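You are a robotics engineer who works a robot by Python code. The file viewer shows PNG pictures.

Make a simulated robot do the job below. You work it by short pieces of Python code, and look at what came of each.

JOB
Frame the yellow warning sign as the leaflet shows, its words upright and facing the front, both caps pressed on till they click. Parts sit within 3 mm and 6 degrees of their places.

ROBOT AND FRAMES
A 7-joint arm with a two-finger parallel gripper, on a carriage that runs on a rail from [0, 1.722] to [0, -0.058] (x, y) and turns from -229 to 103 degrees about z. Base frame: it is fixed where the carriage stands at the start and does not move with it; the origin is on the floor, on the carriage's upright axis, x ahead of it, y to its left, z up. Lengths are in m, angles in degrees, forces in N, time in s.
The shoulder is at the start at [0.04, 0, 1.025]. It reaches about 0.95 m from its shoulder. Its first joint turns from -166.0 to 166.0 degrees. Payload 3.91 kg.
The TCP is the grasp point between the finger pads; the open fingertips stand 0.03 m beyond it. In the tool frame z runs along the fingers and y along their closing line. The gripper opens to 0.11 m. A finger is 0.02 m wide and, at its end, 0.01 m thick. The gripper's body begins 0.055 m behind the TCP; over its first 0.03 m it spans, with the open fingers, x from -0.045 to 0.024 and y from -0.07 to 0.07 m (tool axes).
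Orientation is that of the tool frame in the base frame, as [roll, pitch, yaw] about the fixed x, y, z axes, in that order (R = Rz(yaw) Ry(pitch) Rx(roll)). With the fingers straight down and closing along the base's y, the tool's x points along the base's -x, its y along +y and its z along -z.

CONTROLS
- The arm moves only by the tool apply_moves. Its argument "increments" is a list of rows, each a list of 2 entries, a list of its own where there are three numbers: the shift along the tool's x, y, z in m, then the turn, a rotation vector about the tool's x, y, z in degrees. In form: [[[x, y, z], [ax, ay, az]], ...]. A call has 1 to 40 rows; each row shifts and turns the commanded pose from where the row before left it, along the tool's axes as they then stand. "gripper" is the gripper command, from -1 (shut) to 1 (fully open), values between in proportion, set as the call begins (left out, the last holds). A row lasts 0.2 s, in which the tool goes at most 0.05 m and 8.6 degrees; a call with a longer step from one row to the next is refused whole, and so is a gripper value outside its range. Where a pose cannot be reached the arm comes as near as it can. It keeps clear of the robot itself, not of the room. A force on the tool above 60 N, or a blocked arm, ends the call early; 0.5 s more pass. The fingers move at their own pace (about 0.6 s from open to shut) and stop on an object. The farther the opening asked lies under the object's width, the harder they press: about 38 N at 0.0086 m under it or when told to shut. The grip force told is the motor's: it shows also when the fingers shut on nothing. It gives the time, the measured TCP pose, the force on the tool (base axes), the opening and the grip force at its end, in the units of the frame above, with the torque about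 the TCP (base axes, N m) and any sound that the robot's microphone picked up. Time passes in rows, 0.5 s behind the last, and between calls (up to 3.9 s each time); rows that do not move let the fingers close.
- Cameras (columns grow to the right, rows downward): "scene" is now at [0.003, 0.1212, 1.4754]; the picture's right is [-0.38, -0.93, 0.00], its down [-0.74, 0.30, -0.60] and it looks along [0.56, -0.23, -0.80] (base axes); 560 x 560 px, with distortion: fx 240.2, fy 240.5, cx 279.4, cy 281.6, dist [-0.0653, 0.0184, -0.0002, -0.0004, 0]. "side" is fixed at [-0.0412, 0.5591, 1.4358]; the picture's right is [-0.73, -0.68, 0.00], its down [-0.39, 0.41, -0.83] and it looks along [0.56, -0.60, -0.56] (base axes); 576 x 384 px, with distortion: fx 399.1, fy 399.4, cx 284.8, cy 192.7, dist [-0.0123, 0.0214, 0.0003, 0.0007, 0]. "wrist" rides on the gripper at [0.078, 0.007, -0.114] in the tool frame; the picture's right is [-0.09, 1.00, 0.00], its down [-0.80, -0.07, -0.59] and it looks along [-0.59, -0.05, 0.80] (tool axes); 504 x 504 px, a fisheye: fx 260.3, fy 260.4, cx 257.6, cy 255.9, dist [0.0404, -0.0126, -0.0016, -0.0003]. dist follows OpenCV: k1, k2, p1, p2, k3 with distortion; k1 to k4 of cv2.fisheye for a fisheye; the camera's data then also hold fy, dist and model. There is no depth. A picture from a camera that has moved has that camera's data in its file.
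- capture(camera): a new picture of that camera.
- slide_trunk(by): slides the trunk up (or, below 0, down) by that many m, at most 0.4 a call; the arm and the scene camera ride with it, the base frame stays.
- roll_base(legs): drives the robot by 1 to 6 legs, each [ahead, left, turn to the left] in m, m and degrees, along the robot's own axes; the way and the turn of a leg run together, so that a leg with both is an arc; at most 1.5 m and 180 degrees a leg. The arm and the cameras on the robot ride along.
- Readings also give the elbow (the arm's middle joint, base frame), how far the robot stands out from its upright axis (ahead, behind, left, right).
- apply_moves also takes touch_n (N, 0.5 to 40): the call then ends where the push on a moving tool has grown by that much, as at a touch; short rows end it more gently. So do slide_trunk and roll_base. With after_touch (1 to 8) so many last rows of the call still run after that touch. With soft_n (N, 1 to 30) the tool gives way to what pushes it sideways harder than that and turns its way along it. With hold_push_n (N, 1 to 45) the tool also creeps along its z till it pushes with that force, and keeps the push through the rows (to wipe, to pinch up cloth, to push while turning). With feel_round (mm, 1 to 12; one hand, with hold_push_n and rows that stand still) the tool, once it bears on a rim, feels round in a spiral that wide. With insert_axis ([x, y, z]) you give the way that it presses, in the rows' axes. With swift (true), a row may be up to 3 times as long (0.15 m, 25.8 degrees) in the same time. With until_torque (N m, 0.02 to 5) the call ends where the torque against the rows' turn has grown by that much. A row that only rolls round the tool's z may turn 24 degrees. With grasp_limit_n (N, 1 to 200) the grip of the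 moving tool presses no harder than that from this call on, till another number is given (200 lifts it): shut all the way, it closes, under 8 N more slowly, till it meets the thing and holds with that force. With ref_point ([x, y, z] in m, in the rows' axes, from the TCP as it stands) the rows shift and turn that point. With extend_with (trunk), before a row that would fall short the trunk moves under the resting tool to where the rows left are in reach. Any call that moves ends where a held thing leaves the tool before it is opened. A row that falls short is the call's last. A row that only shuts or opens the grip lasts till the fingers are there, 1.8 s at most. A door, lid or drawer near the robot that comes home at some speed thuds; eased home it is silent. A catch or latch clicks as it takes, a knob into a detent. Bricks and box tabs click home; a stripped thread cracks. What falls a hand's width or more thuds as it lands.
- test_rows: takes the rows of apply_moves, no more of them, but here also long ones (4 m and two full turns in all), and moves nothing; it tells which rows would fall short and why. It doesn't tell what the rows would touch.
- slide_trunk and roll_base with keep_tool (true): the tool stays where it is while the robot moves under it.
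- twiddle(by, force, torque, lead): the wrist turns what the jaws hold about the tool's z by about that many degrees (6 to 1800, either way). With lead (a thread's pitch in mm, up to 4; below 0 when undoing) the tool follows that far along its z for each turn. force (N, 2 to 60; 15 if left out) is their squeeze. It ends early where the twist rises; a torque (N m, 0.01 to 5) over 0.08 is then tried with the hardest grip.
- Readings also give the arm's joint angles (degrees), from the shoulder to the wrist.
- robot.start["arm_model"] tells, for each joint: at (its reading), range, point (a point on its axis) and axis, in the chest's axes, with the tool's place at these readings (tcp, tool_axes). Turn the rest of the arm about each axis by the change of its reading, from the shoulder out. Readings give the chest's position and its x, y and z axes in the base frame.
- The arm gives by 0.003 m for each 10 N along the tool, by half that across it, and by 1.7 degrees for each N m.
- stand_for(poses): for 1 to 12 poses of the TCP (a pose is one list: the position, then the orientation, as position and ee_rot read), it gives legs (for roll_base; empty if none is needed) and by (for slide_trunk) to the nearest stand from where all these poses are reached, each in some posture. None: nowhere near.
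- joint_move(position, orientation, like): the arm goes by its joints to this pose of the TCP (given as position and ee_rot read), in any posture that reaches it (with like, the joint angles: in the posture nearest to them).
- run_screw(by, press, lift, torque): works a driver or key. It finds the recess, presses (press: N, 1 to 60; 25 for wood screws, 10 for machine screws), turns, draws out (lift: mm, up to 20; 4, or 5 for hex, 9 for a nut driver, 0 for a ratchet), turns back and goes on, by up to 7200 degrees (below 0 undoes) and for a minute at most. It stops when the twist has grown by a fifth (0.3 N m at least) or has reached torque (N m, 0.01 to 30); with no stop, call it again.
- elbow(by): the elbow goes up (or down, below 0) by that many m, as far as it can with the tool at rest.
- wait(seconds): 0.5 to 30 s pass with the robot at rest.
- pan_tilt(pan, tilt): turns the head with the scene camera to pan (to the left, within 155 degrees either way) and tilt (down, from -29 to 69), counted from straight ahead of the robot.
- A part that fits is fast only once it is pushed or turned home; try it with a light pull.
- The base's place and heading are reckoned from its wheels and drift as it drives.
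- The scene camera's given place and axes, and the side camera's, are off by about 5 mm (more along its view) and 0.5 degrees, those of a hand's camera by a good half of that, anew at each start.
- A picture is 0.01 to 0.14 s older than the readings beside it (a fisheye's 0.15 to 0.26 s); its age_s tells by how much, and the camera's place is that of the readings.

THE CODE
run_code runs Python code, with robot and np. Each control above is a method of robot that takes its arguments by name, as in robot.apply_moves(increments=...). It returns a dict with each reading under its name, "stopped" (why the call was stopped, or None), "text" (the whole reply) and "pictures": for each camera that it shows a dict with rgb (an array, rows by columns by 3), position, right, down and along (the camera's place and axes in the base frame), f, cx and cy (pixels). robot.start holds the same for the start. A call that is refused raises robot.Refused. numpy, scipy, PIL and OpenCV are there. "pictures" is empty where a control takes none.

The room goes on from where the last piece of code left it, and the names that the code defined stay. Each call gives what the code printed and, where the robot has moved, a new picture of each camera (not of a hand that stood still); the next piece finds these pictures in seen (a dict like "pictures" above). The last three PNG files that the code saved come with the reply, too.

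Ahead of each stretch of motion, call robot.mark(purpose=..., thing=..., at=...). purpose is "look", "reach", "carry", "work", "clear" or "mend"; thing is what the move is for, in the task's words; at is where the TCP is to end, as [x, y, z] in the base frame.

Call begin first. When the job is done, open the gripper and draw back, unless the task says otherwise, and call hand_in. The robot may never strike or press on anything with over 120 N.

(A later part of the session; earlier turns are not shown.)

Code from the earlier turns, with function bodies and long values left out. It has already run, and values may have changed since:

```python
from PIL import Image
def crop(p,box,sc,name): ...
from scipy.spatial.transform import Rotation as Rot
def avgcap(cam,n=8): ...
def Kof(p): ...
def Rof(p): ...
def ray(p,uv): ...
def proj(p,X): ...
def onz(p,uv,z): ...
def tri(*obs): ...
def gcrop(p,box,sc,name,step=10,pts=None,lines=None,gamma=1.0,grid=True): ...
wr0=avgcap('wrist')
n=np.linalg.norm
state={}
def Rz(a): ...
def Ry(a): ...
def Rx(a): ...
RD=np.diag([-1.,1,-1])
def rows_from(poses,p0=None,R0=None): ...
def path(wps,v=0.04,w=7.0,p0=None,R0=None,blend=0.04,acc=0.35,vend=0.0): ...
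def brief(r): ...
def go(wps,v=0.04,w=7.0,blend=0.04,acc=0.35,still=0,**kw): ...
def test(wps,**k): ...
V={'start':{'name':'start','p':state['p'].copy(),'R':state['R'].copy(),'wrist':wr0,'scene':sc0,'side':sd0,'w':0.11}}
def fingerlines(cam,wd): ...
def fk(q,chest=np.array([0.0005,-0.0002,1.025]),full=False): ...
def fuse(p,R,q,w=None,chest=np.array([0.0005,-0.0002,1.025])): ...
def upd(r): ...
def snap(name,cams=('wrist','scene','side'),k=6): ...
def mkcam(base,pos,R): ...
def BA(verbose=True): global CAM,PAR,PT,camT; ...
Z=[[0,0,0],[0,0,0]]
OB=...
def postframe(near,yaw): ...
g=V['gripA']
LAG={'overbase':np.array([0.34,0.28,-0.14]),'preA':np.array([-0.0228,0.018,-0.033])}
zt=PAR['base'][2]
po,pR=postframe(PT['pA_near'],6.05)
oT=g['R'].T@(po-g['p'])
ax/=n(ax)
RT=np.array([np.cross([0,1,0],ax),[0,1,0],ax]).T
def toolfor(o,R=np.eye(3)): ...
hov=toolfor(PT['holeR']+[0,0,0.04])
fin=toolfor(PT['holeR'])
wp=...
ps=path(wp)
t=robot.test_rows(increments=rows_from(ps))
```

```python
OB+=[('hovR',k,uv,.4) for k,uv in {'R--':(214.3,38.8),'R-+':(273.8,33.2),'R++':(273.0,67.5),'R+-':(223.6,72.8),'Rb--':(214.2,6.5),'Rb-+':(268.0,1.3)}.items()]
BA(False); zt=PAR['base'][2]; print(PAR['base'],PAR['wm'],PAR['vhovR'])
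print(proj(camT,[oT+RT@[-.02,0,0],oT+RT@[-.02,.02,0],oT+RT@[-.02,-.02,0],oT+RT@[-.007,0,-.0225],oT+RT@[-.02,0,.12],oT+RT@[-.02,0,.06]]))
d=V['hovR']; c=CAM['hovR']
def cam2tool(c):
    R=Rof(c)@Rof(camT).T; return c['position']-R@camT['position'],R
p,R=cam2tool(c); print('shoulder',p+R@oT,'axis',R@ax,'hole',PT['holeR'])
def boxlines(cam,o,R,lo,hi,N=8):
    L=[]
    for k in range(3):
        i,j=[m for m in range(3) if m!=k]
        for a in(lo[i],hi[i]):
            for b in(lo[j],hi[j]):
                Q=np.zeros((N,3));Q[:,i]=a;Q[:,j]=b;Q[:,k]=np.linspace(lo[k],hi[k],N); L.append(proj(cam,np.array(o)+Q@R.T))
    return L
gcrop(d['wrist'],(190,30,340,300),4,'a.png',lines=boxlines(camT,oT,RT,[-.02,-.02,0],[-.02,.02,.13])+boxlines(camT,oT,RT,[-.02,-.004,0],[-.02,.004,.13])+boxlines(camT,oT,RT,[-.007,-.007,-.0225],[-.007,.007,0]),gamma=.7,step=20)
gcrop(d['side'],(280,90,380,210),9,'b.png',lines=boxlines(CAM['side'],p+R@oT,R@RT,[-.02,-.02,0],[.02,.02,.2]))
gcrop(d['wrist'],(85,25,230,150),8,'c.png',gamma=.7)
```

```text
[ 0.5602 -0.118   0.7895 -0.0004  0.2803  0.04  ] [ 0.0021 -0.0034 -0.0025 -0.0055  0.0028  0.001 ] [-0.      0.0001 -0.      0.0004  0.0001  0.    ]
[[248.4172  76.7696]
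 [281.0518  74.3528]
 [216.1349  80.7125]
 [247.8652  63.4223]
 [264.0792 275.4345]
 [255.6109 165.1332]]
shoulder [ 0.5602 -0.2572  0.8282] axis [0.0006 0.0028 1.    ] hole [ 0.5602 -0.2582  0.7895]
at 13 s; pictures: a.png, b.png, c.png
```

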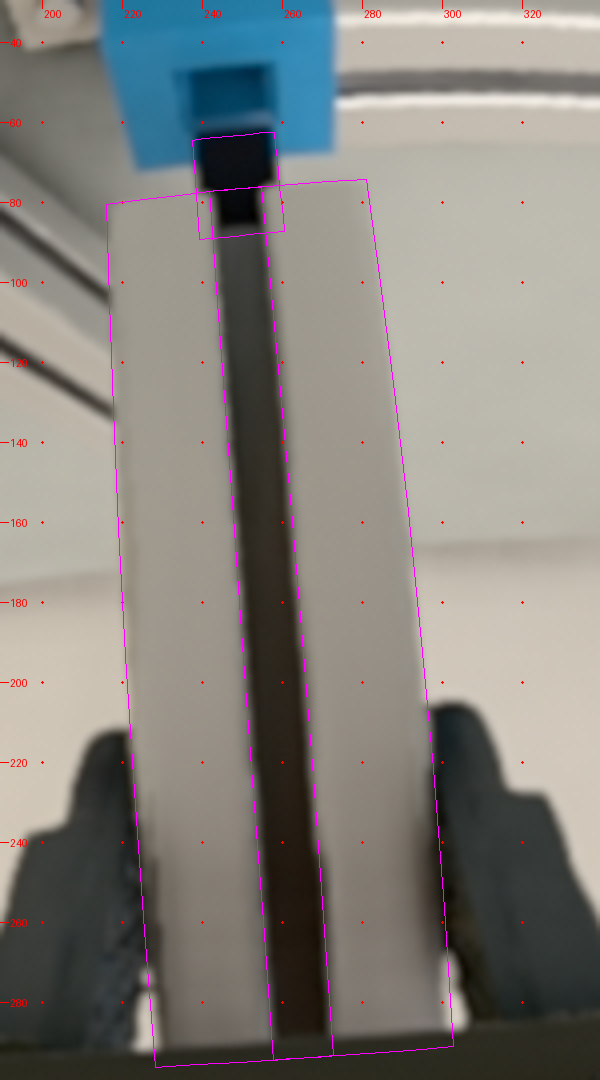

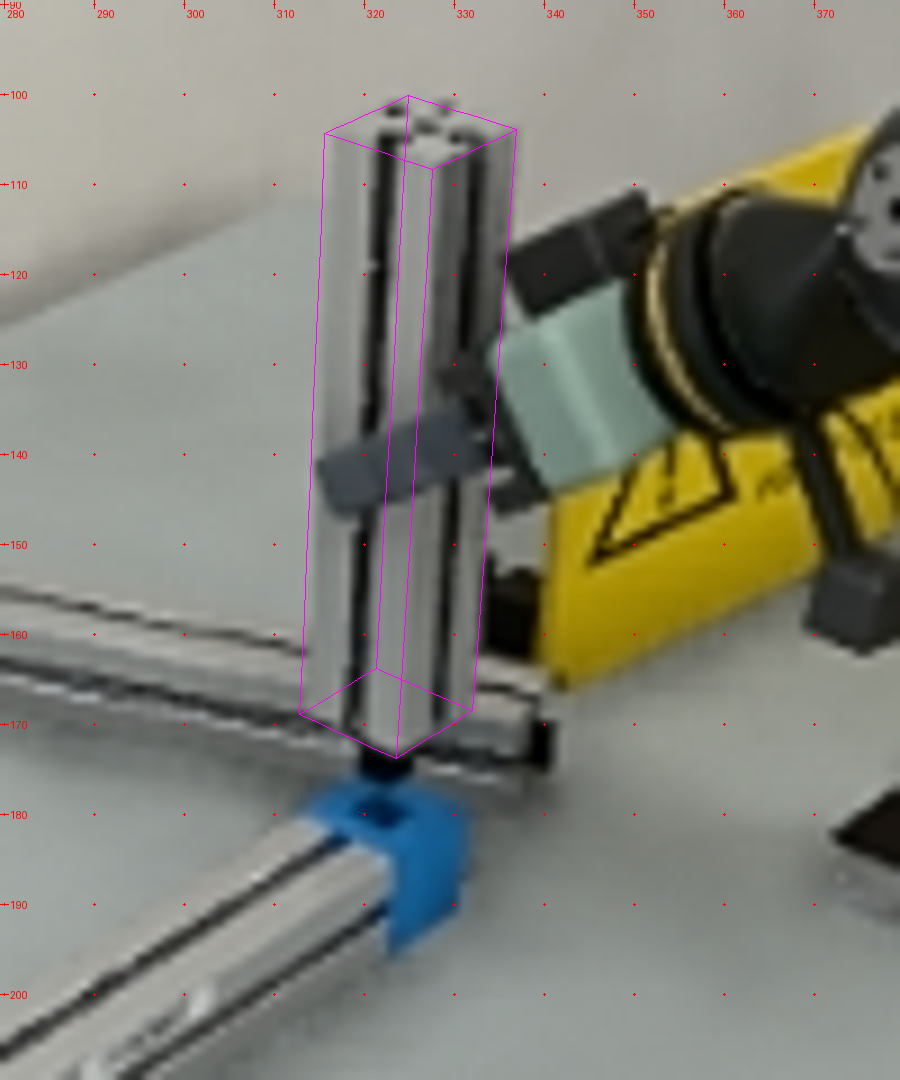

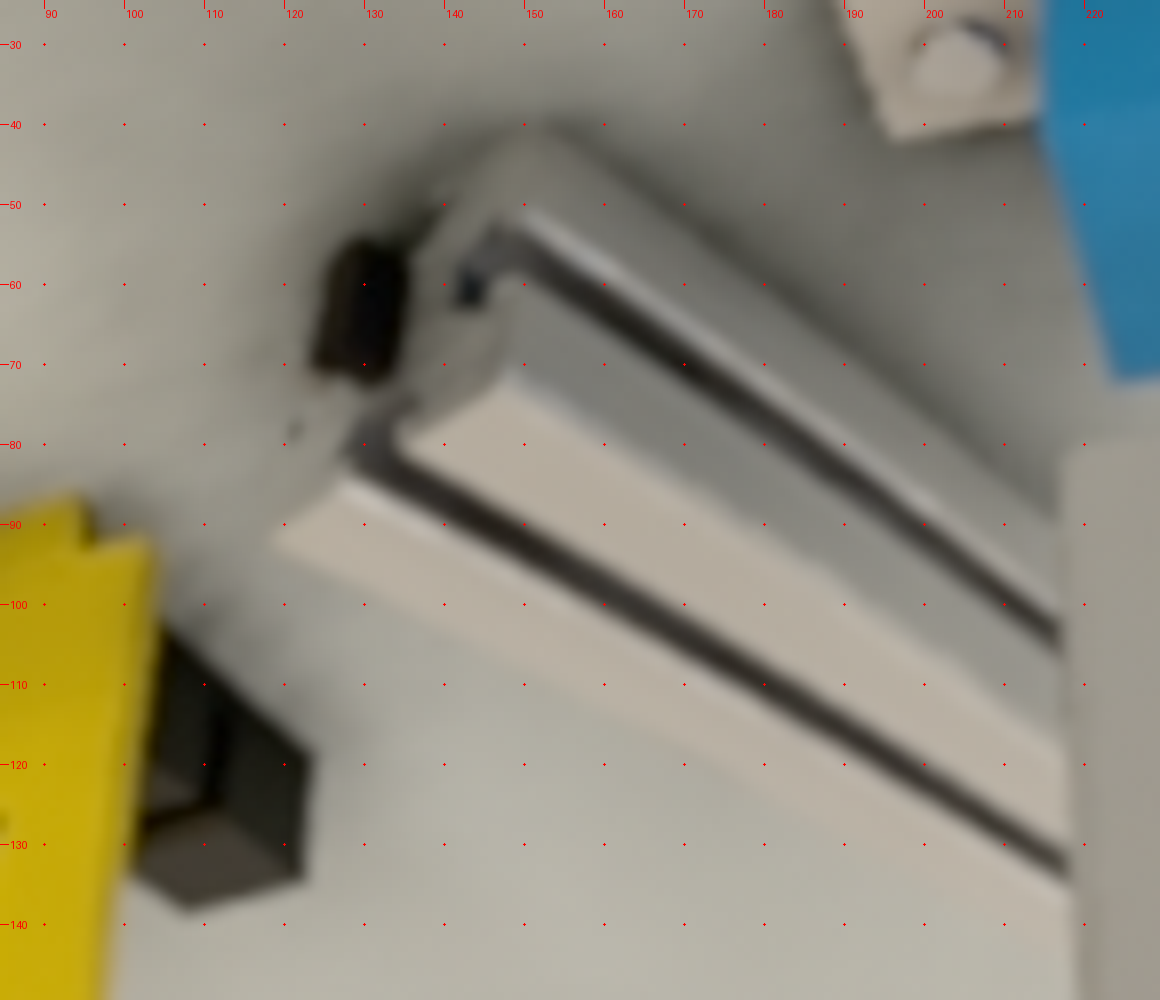

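```python
fin=toolfor(PT['holeR']); 
robot.mark(purpose='carry',thing='first post',at=fin[0].tolist())
r=go([toolfor(PT['holeR']+[0,0,0.03]),toolfor(PT['holeR']+[0,0,-0.003])],v=0.005,blend=0.002,acc=1,touch_n=12,still=2)
d=snap('inR'); print('shoulder',d['p']+d['R']@oT-PT['holeR'],d['R']@ax)
gcrop(d['wrist'],(185,0,315,130),8,'a.png',gamma=.7)
```

```text
rows 12
clock: 15.4
position: [0.5433, -0.257, 0.8949]
ee_rot: [179.9, 55.0, -180.0]
contact_force: [1.5, 1.0, 2.9]
mean force: [0.75, -0.35, 0.21]
moment: [-0.11, 0.04, -0.02]
gripper_width: 0.0397
gripper_force: 37.9
joint angles: [78.3, 45.6, 49.7, 122.2, -24.2, -16.9, -25.6]
elbow: [0.127, -0.2787, 1.2734]
joints allow a turn about the tool's z of: [330.0, -200.0]
trunk travel left (down, up): [-0.47, 0.12]
robot x, y, heading: [0.001, 0.0022, -0.2]
stands out: [0.574, 0.209, 1.932, 0.353]
chest position: [-0.0007, -0.0004, 1.0246]
chest axes: [[1.0, 0.0, 0.0002], [0.0, 1.0, -0.0001], [-0.0002, 0.0001, 1.0]]
head pan, tilt: [-22.2, 53.1]
err [-0.0003  0.0003  0.002 ] [ 0.081  -0.2087  0.1376]
fused [ 0.5432 -0.2578  0.8937] [ 179.8801   54.9956 -179.9669] cam [0.0003 0.0002 0.0005]
shoulder [ 0.0002  0.0005 -0.0011] [-0.0041 -0.0012  1.    ]
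at 15 s; pictures: scene, wrist, side, a.png
```

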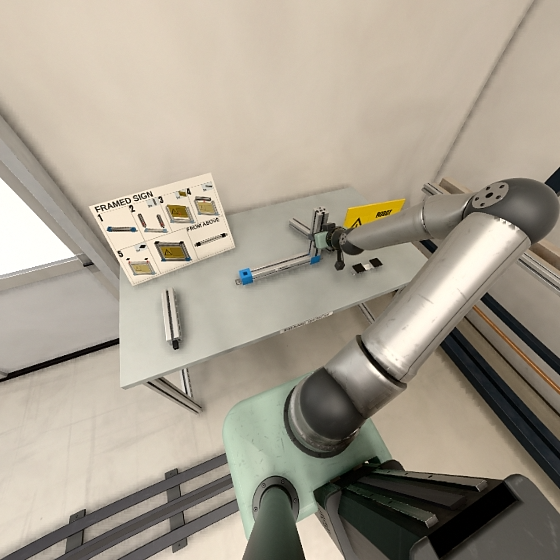

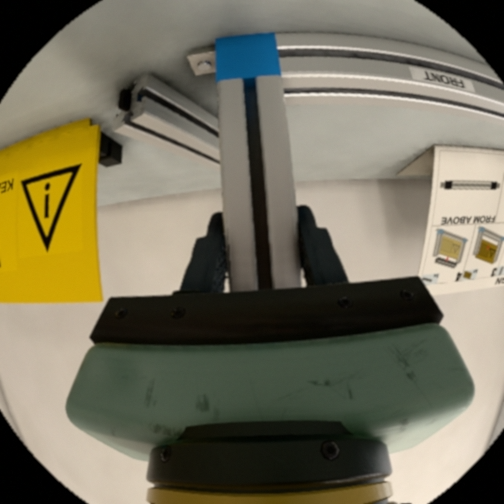

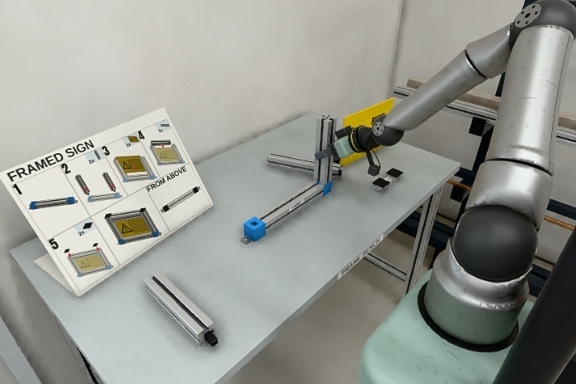

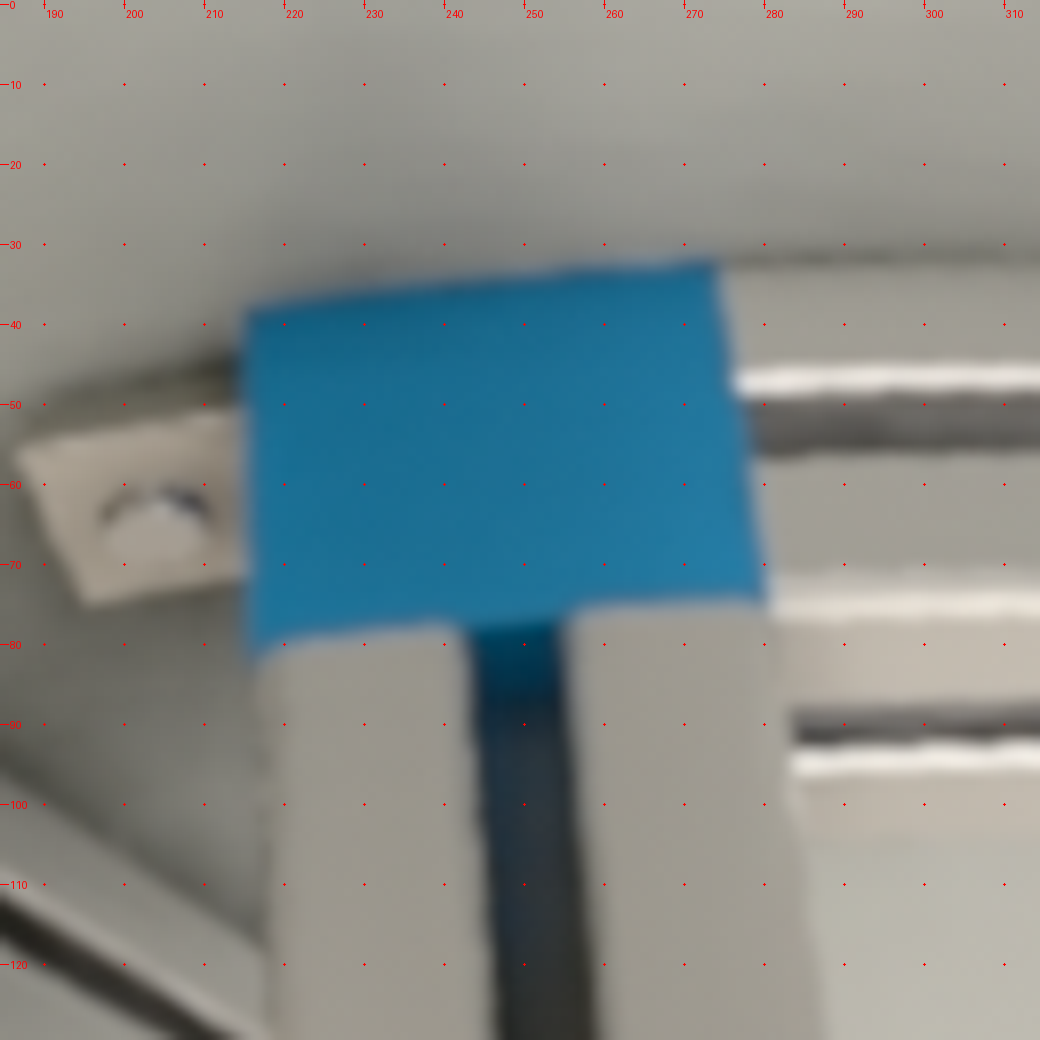

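```python
robot.mark(purpose='work',thing='first post',at=(state['p']-[0,0,0.001]).tolist())
r=go([(state['p']+[0,0,-0.004],state['R'])],v=0.002,acc=1,touch_n=18,still=2)
print(r['stopped'])
d=snap('inR2'); print('shoulder',d['p']+d['R']@oT-PT['holeR'],d['R']@ax)
gcrop(d['wrist'],(185,0,315,130),8,'a.png',gamma=.7)
gcrop(V['inR']['wrist'],(0,60,230,320),4.5,'b.png',gamma=.7)
gcrop(V['overbase']['wrist'],(0,190,160,320),7,'c.png',gamma=.6)
```

```text
rows 6
clock: 16.8
position: [0.5433, -0.2568, 0.8949]
ee_rot: [179.9, 55.0, -179.9]
contact_force: [-0.8, 0.8, 10.0]
mean force: [-0.09, 1.01, 10.93]
moment: [-0.12, 0.15, -0.04]
gripper_width: 0.0397
gripper_force: 38.0
joint angles: [78.1, 45.5, 49.5, 122.2, -24.1, -17.0, -25.6]
elbow: [0.1293, -0.2735, 1.2742]
joints allow a turn about the tool's z of: [330.0, -200.0]
trunk travel left (down, up): [-0.47, 0.12]
robot x, y, heading: [0.001, 0.0022, -0.2]
stands out: [0.574, 0.209, 1.932, 0.353]
chest position: [-0.0009, -0.0002, 1.0245]
chest axes: [[1.0, 0.0, 0.0005], [0.0, 1.0, -0.0003], [-0.0005, 0.0003, 1.0]]
head pan, tilt: [-22.2, 53.1]
err [-0.0001  0.0001  0.0039] [-0.0471  0.0518  0.0051]
None
fused [ 0.5432 -0.2576  0.8935] [-179.995    54.9788 -179.866 ] cam [0.0003 0.0002 0.0004]
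shoulder [ 0.0001  0.0006 -0.0013] [-0.0038  0.      1.    ]
at 17 s; pictures: scene, wrist, side, a.png, b.png, c.png
```

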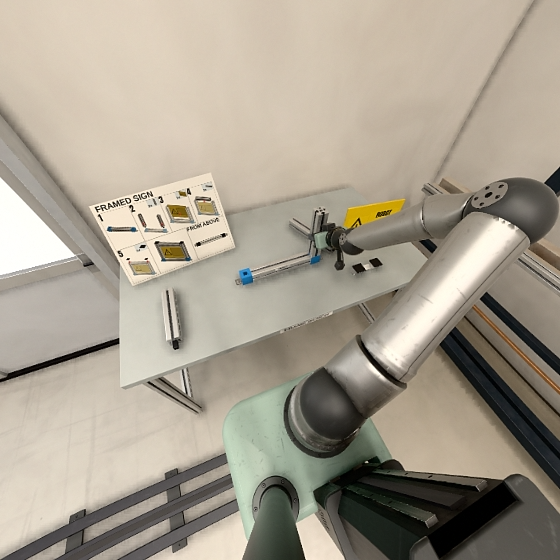

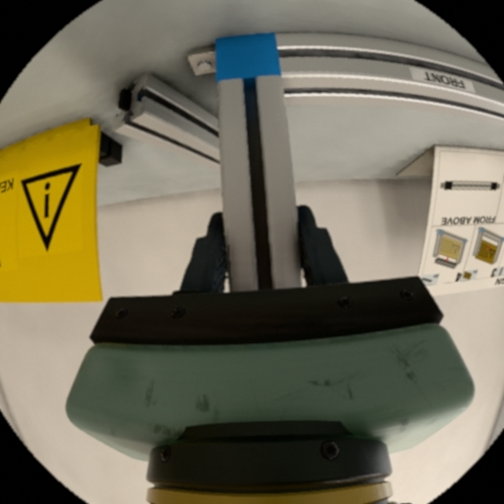

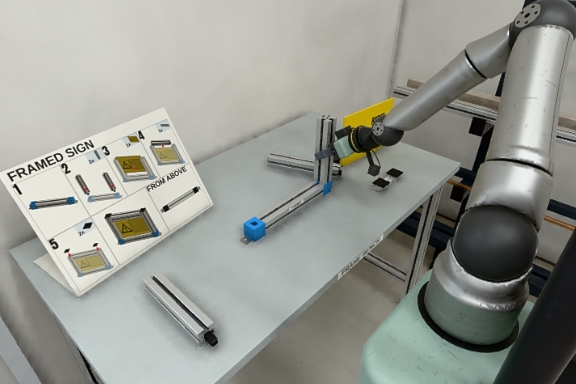

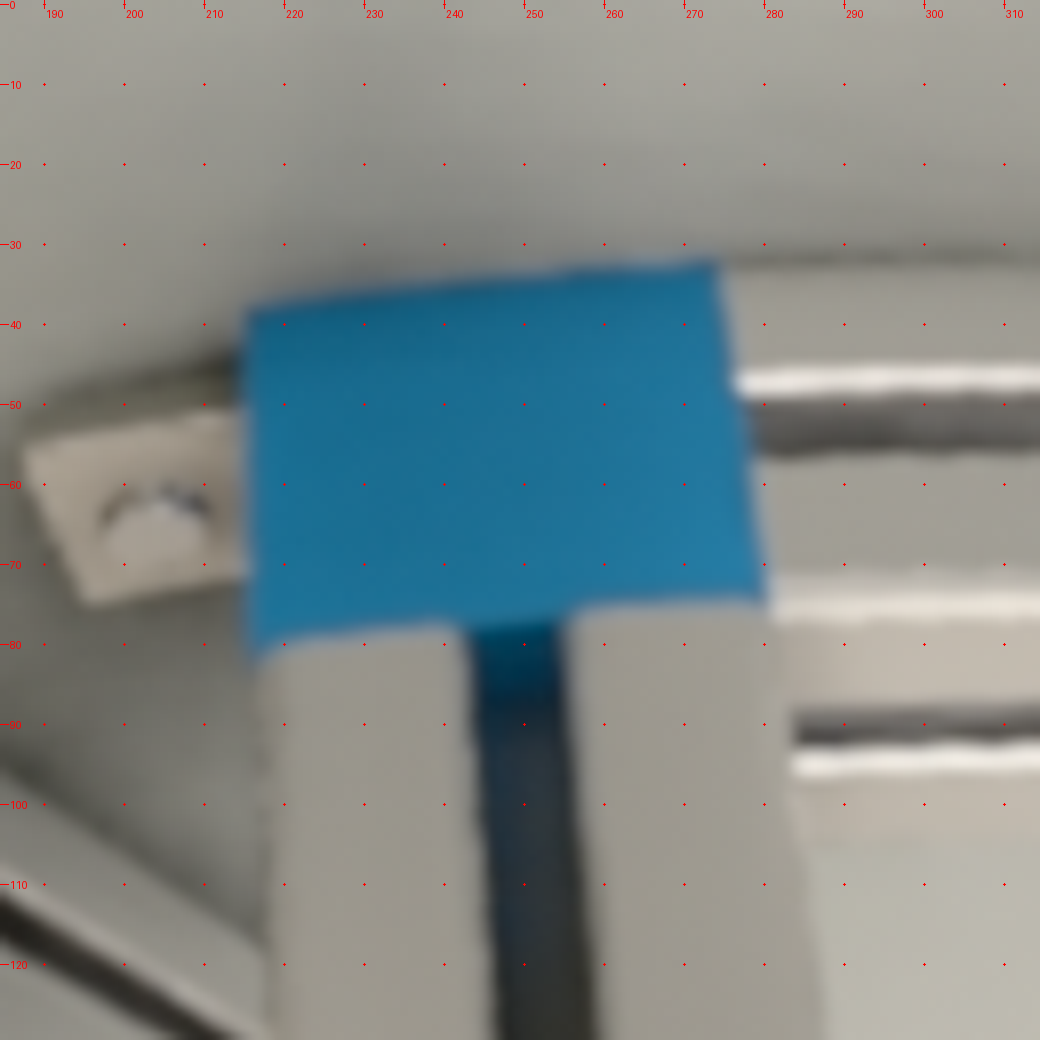

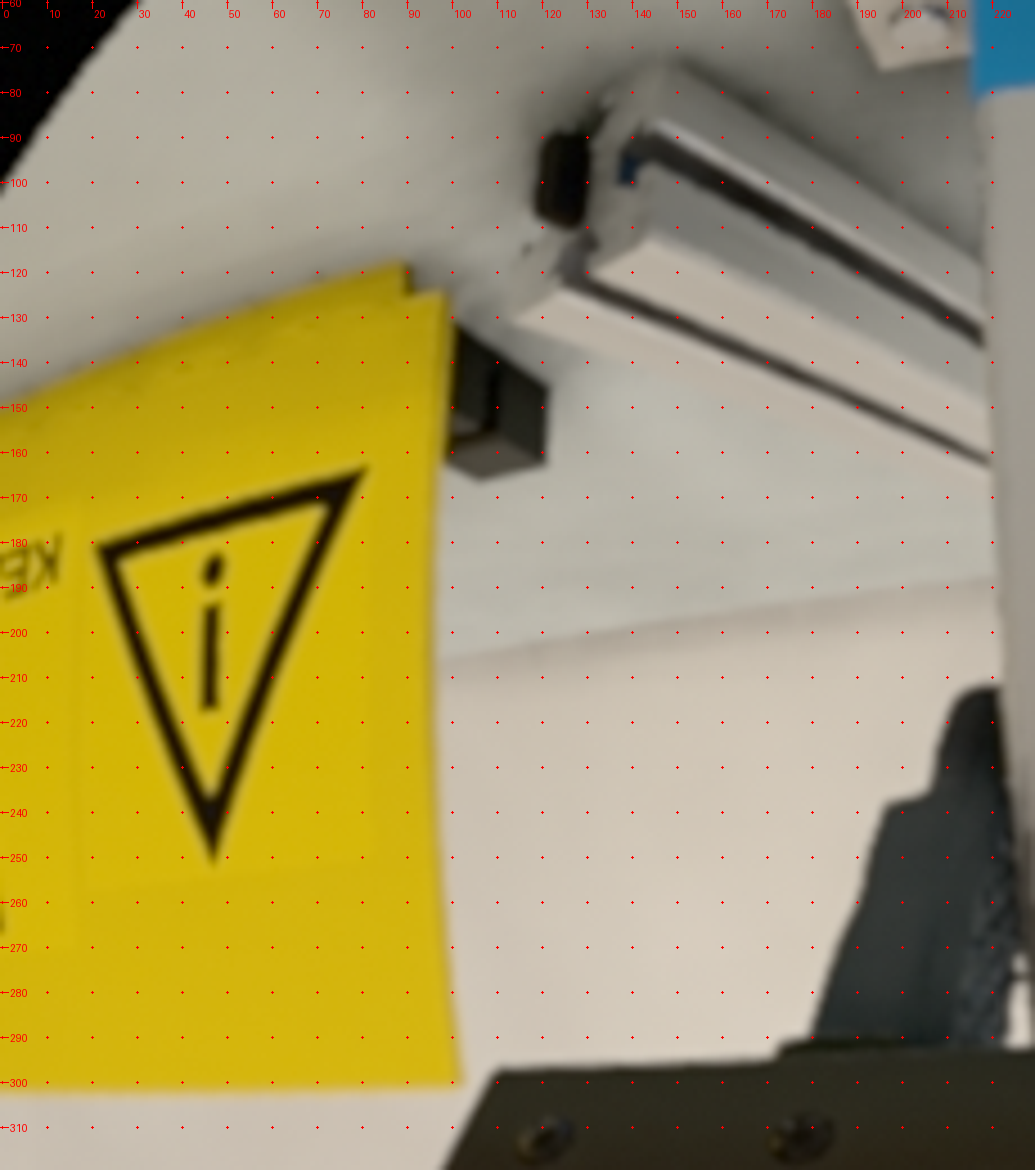

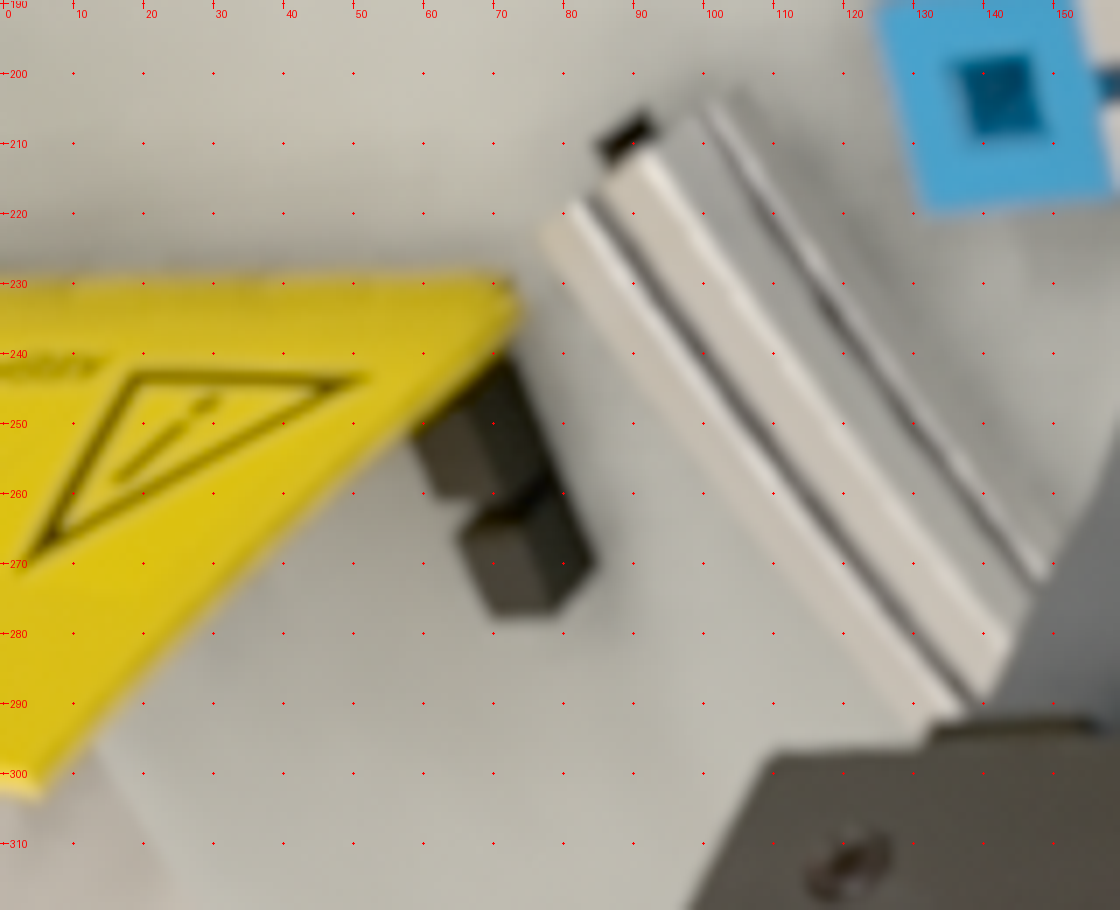

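```python
def run(poses,p0=None,R0=None,pre=[],still=0,**kw):
    rows=pre+rows_from(poses,p0,R0)+[Z]*still
    assert len(rows)<=40,len(rows)
    r=upd(robot.apply_moves(increments=rows,**kw)); print('rows',len(rows)); brief(r)
    print('err',state['p']-np.array(poses[-1][0]),Rot.from_matrix(state['R']@poses[-1][1].T).as_rotvec(degrees=True))
    return r
def brief(r):
    skip=('joints allow','trunk travel','robot x','stands out','chest axes','head pan')
    print(' | '.join(l for l in r['text'].split('\n') if not l.startswith(skip)),'| stopped:',r['stopped'])
dB=PT['pB_far']-PT['pB_near']; yawB=np.degrees(np.arctan2(dB[1],dB[0])); print(PT['pB_near'],PT['pB_far'],yawB)
RgB=Rz(yawB)@Ry(35)@RD; gB=(PT['pB_near']+PT['pB_far'])/2+Rz(yawB)@[0.005,0,0]; gB[2]=0.7855
pc=state['p']+[0,0,-0.0059]; R0=state['R'].copy(); p1=state['p']+[0,0,-0.001]
back=p1+[-0.075,0,0.035]
ps1=[(p1,R0),(p1,R0)]+path([(back,R0)],p0=p1,R0=R0,acc=0.5)
wp2=[(np.array([0.48,-0.12,0.935]),Ry(15)@R0),(gB-0.12*RgB[:,2]+[0,-.01,0],RgB),(gB-0.05*RgB[:,2],RgB),(gB,RgB)]
ps2=path(wp2,p0=back,R0=R0,acc=0.3)
t=robot.test_rows(increments=rows_from(ps1+ps2,pc,R0)); print(t['text'],len(ps1),len(ps2))
if 'every row' in t['text']:
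    robot.mark(purpose='clear',thing='first post',at=back.tolist())
    r=run(ps1,pc,R0,gripper=0.4)
    if r['stopped'] is None:
        robot.mark(purpose='reach',thing='second post',at=gB.tolist())
        r=run(ps2,back,R0,still=1)
        d=snap('atB')
        gcrop(d['wrist'],(150,0,380,310),3.6,'a.png',step=20,lines=boxlines(camT,oT,RT,[-.02,-.02,0],[-.02,.02,.13]))
```

```text
[0.3963 0.3048 0.7893] [0.5959 0.3013 0.7885] -0.9922185395576308
every row is in reach 7 21
rows 7
clock: 18.5 | position: [0.4692, -0.2569, 0.9301] | ee_rot: [-179.9, 55.0, -179.8] | contact_force: [-1.0, 0.9, -0.2] | moment: [-0.03, -0.01, 0.02] | gripper_width: 0.0768 | gripper_force: 0.0 | joint angles: [96.4, 40.3, 61.2, 132.6, -30.8, -14.5, -22.2] | elbow: [0.0442, -0.2651, 1.3012] | chest position: [-0.0006, -0.0005, 1.0245] | stopped: None
err [0.0002 0.0001 0.0024] [-0.1048 -0.0136 -0.0051]
rows 22
clock: 23.2 | position: [0.5015, 0.3027, 0.7889] | ee_rot: [179.8, -35.3, 178.9] | contact_force: [-0.5, -0.2, -0.6] | moment: [-0.03, -0.02, 0.0] | gripper_width: 0.0768 | gripper_force: 0.1 | joint angles: [-18.6, 64.5, 16.4, 67.5, 2.7, 79.9, 29.8] | elbow: [0.3758, 0.1234, 1.1558] | chest position: [-0.0005, -0.0005, 1.0244] | stopped: None
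err [0.0002 0.0003 0.002 ] [ 0.1507  0.2648 -0.1541]
fused [0.5017 0.3037 0.7876] [179.7894 -35.2623 178.9928] cam [-0.0007  0.0015 -0.0009]
at 23 s; pictures: scene, wrist, side, a.png
```

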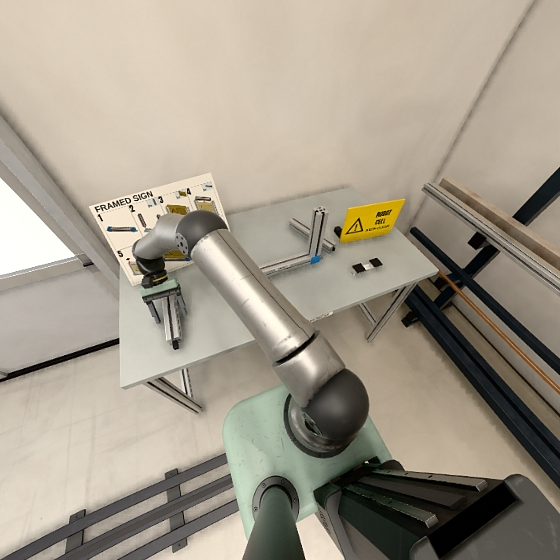

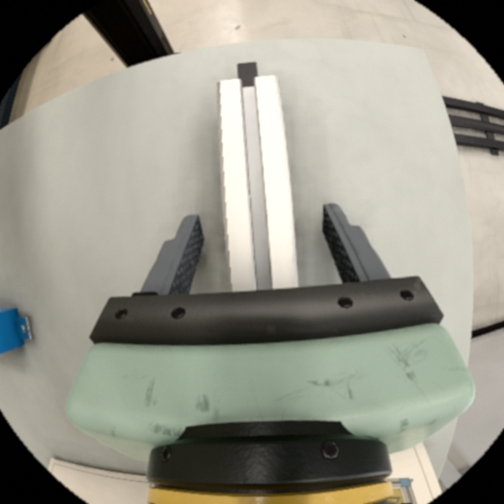

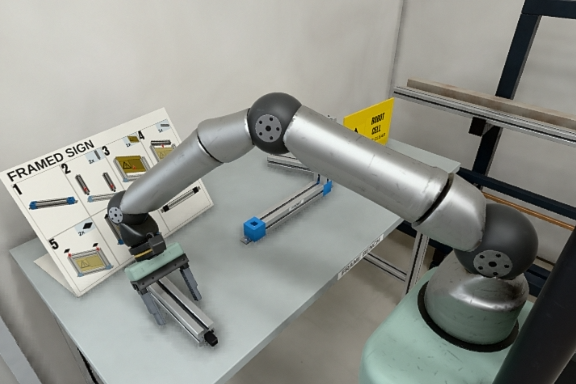

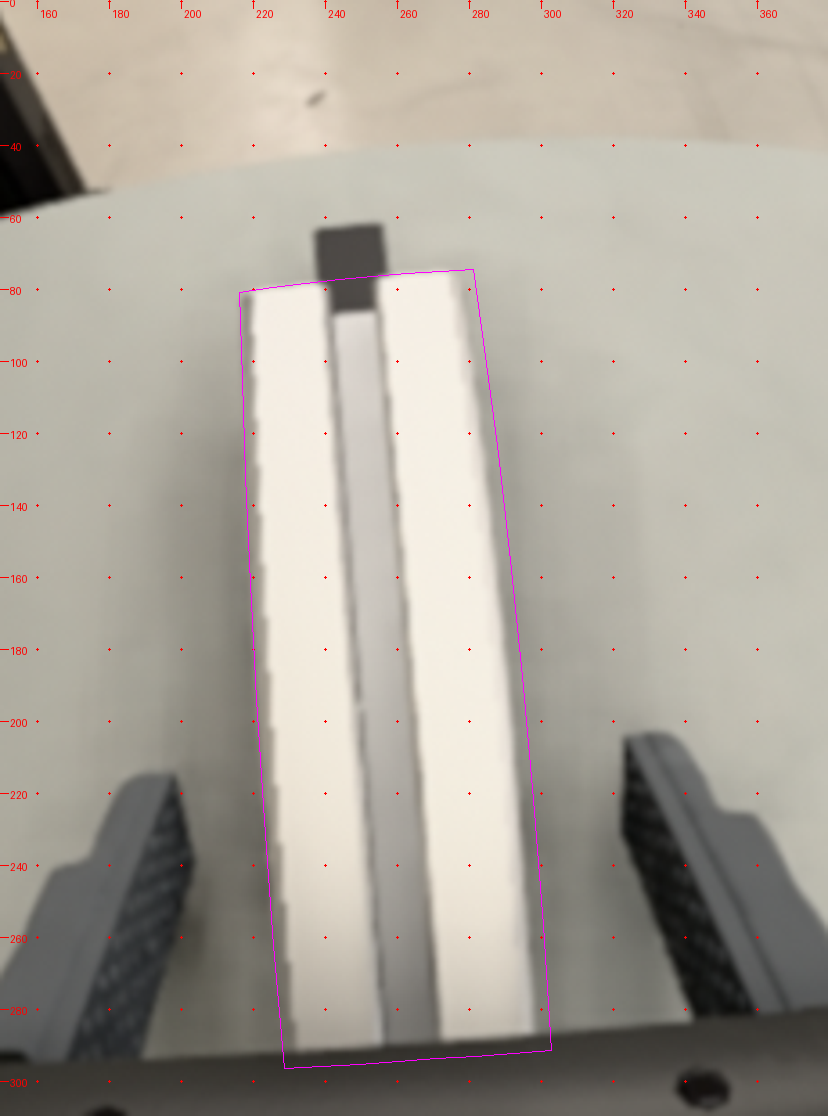

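```python
g=V['atB']; OB+=[('atB','pB_near',(247.4,76.9),.4)]; BA(False); zt=PAR['base'][2]
po,pR=postframe(PT['pB_near'],yawB); gp,gR=cam2tool(CAM['atB'])
oT=gR.T@(po-gp); print(oT); oT[1]=0; ax=gR.T@pR[:,2]; ax[1]=0; ax/=n(ax); RT=np.array([np.cross([0,1,0],ax),[0,1,0],ax]).T
hov=toolfor(PT['holeL']+[0,0,0.04]); fin=toolfor(PT['holeL']); print(hov)
wp=[(state['p']+[0,-.005,.05],Ry(-4)@state['R']),(np.array([0.525,0.17,0.925]),Ry(35-52)@RD),(hov[0]+[0,0.012,0.03],hov[1]),hov]
ps=path(wp)
print(np.array([p+R@(oT-0.028*ax) for p,R in ps]))
t=robot.test_rows(increments=rows_from(ps+[fin])); print(t['text'])
if 'every row' in t['text']:
    r=upd(robot.apply_moves(increments=[Z],gripper=-1)); brief(r)
    if 0.037<r['gripper_width']<0.042:
        robot.mark(purpose='carry',thing='second post',at=fin[0].tolist())
        r=go(wp,still=2)
        d=snap('hovL')
        gcrop(d['wrist'],(185,0,305,110),9,'a.png',pts=proj(mkcam(wr0,d['p']+d['R']@camT['position'],d['R']@Rof(camT)),[PT[k] for k in('holeL','L--','L-+','L++','L+-')]),lines=boxlines(camT,oT,RT,[-.02,-.02,0],[-.02,.02,.13]),gamma=.7)
        gcrop(d['side'],(215,115,315,250),8,'b.png',lines=boxlines(CAM['side'],d['p']+d['R']@oT,d['R']@RT,[-.02,-.02,0],[.02,.02,.2]))
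```

```text
[ 0.0765 -0.0008  0.076 ]
(array([0.5423, 0.0221, 0.9358]), array([[-0.5772,  0.    ,  0.8166],
       [ 0.    ,  1.    ,  0.    ],
       [-0.8166,  0.    , -0.5772]]))
[[0.3676 0.3058 0.7749]
 [0.3681 0.3039 0.7904]
 [0.3707 0.2968 0.8069]
 [0.3779 0.2797 0.8067]
 [0.3873 0.2615 0.8042]
 [0.3983 0.2433 0.8026]
 [0.4109 0.225  0.802 ]
 [0.4249 0.2068 0.8025]
 [0.4402 0.1886 0.8044]
 [0.4565 0.1689 0.8065]
 [0.4738 0.1464 0.8079]
 [0.4917 0.1223 0.8097]
 [0.5101 0.0982 0.8132]
 [0.5289 0.0741 0.8186]
 [0.5478 0.05   0.8258]
 [0.5595 0.032  0.8237]
 [0.5602 0.0245 0.8075]
 [0.5602 0.0221 0.8015]]
every row is in reach
clock: 24.3 | position: [0.5015, 0.3027, 0.7891] | ee_rot: [179.9, -35.2, 179.0] | contact_force: [0.4, 0.2, 0.2] | mean force: [0.01, -0.15, 0.18] | moment: [-0.02, 0.02, 0.02] | gripper_width: 0.04 | gripper_force: 38.3 | joint angles: [-18.6, 64.4, 16.4, 67.5, 2.7, 79.9, 29.8] | elbow: [0.3758, 0.1234, 1.1558] | chest position: [-0.0005, -0.0005, 1.0244] | stopped: None
rows 20
clock: 28.5 | position: [0.5423, 0.0212, 0.9365] | ee_rot: [-179.7, 54.5, 180.0] | contact_force: [-0.9, -0.2, -3.1] | mean force: [0.17, 0.09, -2.8] | moment: [0.01, 0.07, 0.01] | gripper_width: 0.04 | gripper_force: 37.7 | joint angles: [-54.8, 32.4, -58.1, 137.7, -24.7, -35.9, 43.6] | elbow: [0.1929, 0.1617, 1.3378] | chest position: [-0.0004, -0.0005, 1.0244] | stopped: None
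err [ 0.0001 -0.001   0.0001] [-0.1486  0.2391 -0.2189]
fused [0.5425 0.0214 0.9357] [-179.7538   54.5527  179.9951] cam [0.0002 0.0007 0.0007]
at 29 s; pictures: scene, wrist, side, a.png, b.png
```

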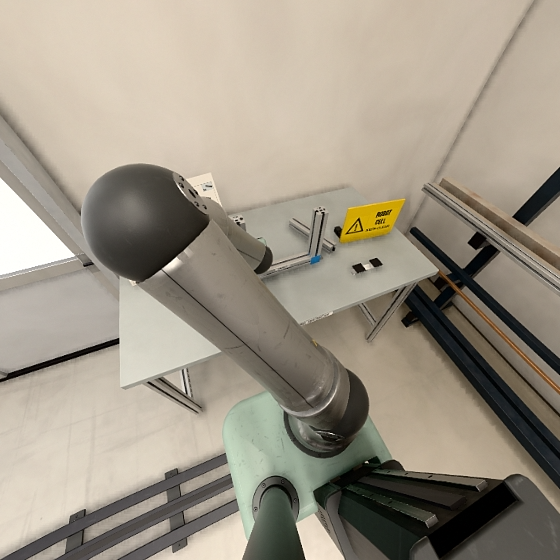

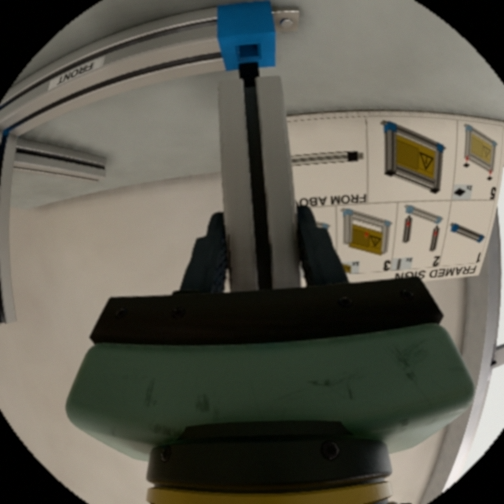

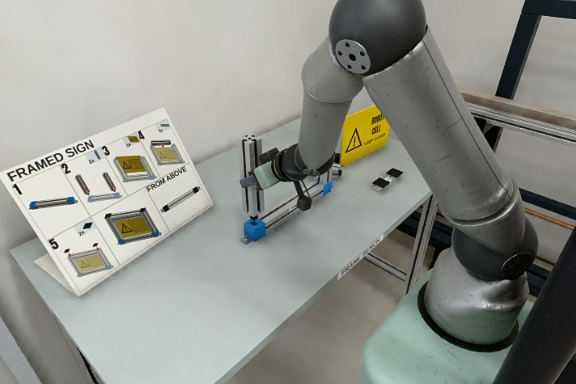

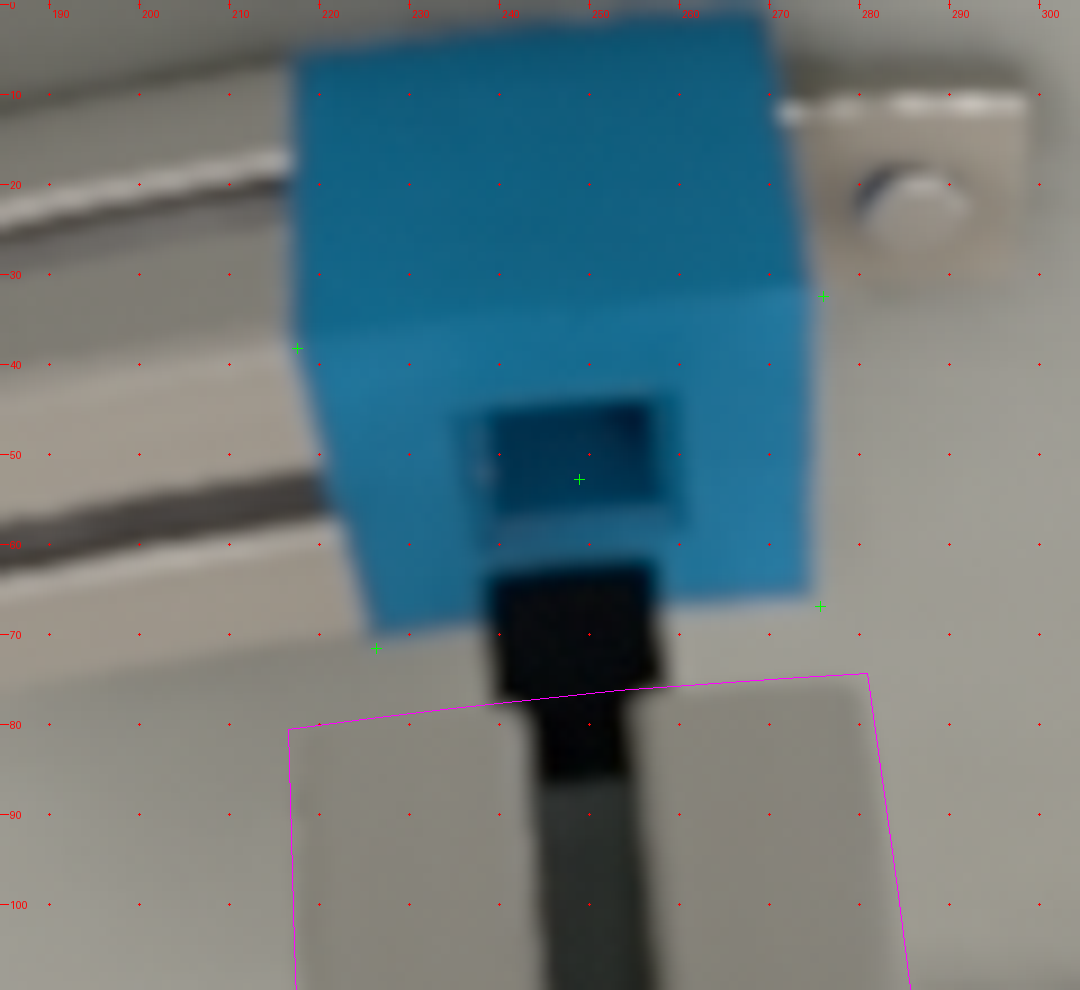

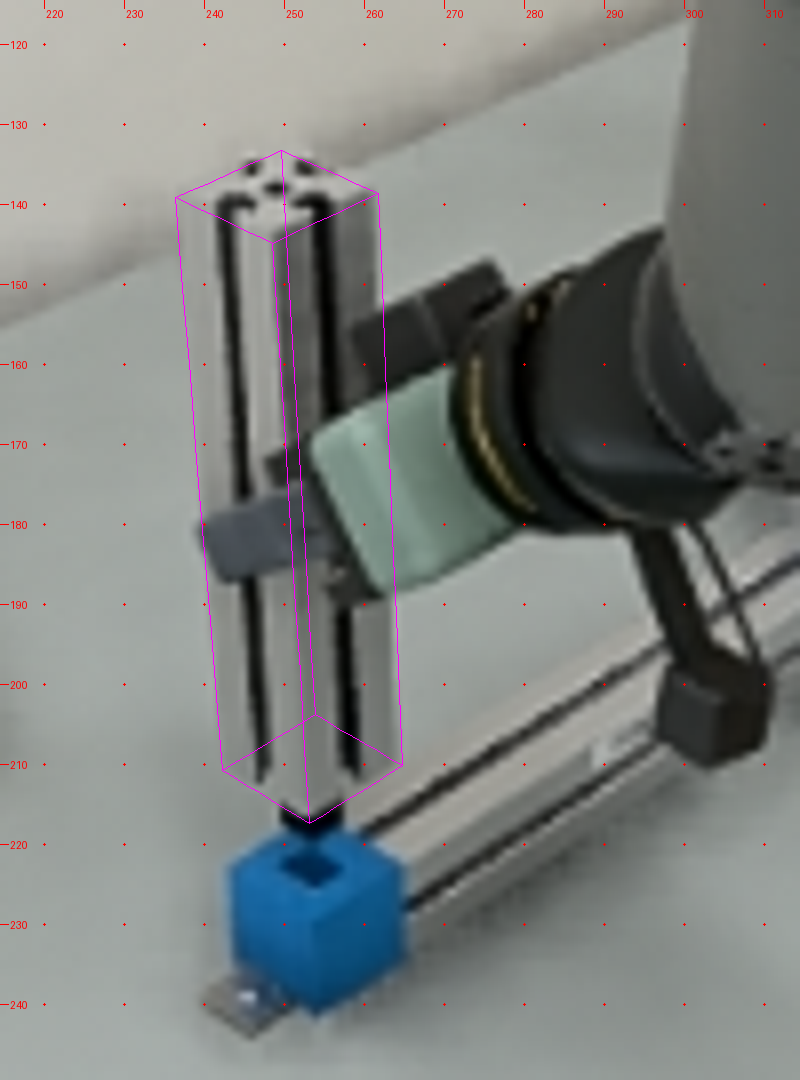

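```python
OB+=[('hovL',k,uv,.4) for k,uv in {'L--':(216.6,37.2),'L-+':(275.0,31.3),'L++':(274.6,65.9),'L+-':(225.6,70.6),'Lb--':(216.4,5.0),'Lb-+':(269.3,0.3)}.items()]
OB+=[('inR',k,uv,.4) for k,uv in {'Rb--':(214.7,37.9),'Rb-+':(274.2,32.2),'R-+':(280.8,74.2),'R--':(215.5,80.8)}.items()]
BA(False); zt=PAR['base'][2]; print(PAR['base'],PAR['wm'],PAR['vhovL'])
p,R=cam2tool(CAM['hovL']); print('shoulder',p+R@oT,'axis',R@ax,'hole',PT['holeL'])
state['p'],state['R']=p,R
fin=toolfor(PT['holeL'])
robot.mark(purpose='carry',thing='second post',at=fin[0].tolist())
ps=path([toolfor(PT['holeL']+[0,0,0.03]),toolfor(PT['holeL']+[0,0,0.001])],v=0.005,blend=0.002,acc=2)+[toolfor(PT['holeL']+[0,0,z]) for z in(-.002,-.0045,-.007)]
r=run(ps,touch_n=18,still=1); cmdL=ps[-1]
d=snap('inL'); print('shoulder',d['p']+d['R']@oT-PT['holeL'],d['R']@ax)
gcrop(d['wrist'],(185,0,315,130),8,'a.png',gamma=.7)
im=np.clip(255*(V['hovL']['wrist']['rgb']/170)**.8,0,255).astype(np.uint8)[100:290,280:504][::-1,::-1]
Image.fromarray(im).resize((224*5,190*5),Image.BICUBIC).save('b.png')
```

```text
[ 0.5602 -0.1181  0.7891  0.0003  0.2801  0.04  ] [ 0.0016 -0.0035 -0.0022 -0.0059  0.0043  0.0005] [ 0.0001  0.0004  0.0002  0.0006 -0.0003  0.0002]
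shoulder [0.5602 0.0214 0.8296] axis [0.0031 0.0019 1.    ] hole [0.5602 0.022  0.7891]
rows 13
clock: 31.7 | position: [0.5414, 0.0214, 0.8973] | ee_rot: [179.7, 55.1, -179.8] | contact_force: [-0.2, 0.4, 0.7] | moment: [-0.01, 0.02, 0.02] | gripper_width: 0.04 | gripper_force: 38.0 | joint angles: [-51.5, 40.7, -54.4, 138.3, -20.9, -44.4, 44.6] | elbow: [0.227, 0.1868, 1.2986] | chest position: [-0.0005, -0.0005, 1.0248] | stopped in row 13: the force on the tool changed by as much as was asked; the commanded pose now lies on the row's line, as far along as the tool got | stopped: stopped in row 13: the force on the tool changed by as much as was asked; the commanded pose now lies on the row's line, as far along as the tool got
err [-0.001  -0.0007  0.0072] [ 0.1335 -0.3224  0.3628]
fused [0.5415 0.0214 0.8958] [ 179.7934   55.0846 -179.7939] cam [-0.0008  0.0006  0.0004]
shoulder [-0.0001 -0.0002  0.0005] [-0.0059 -0.0021  1.    ]
at 32 s; pictures: scene, wrist, side, a.png, b.png
```

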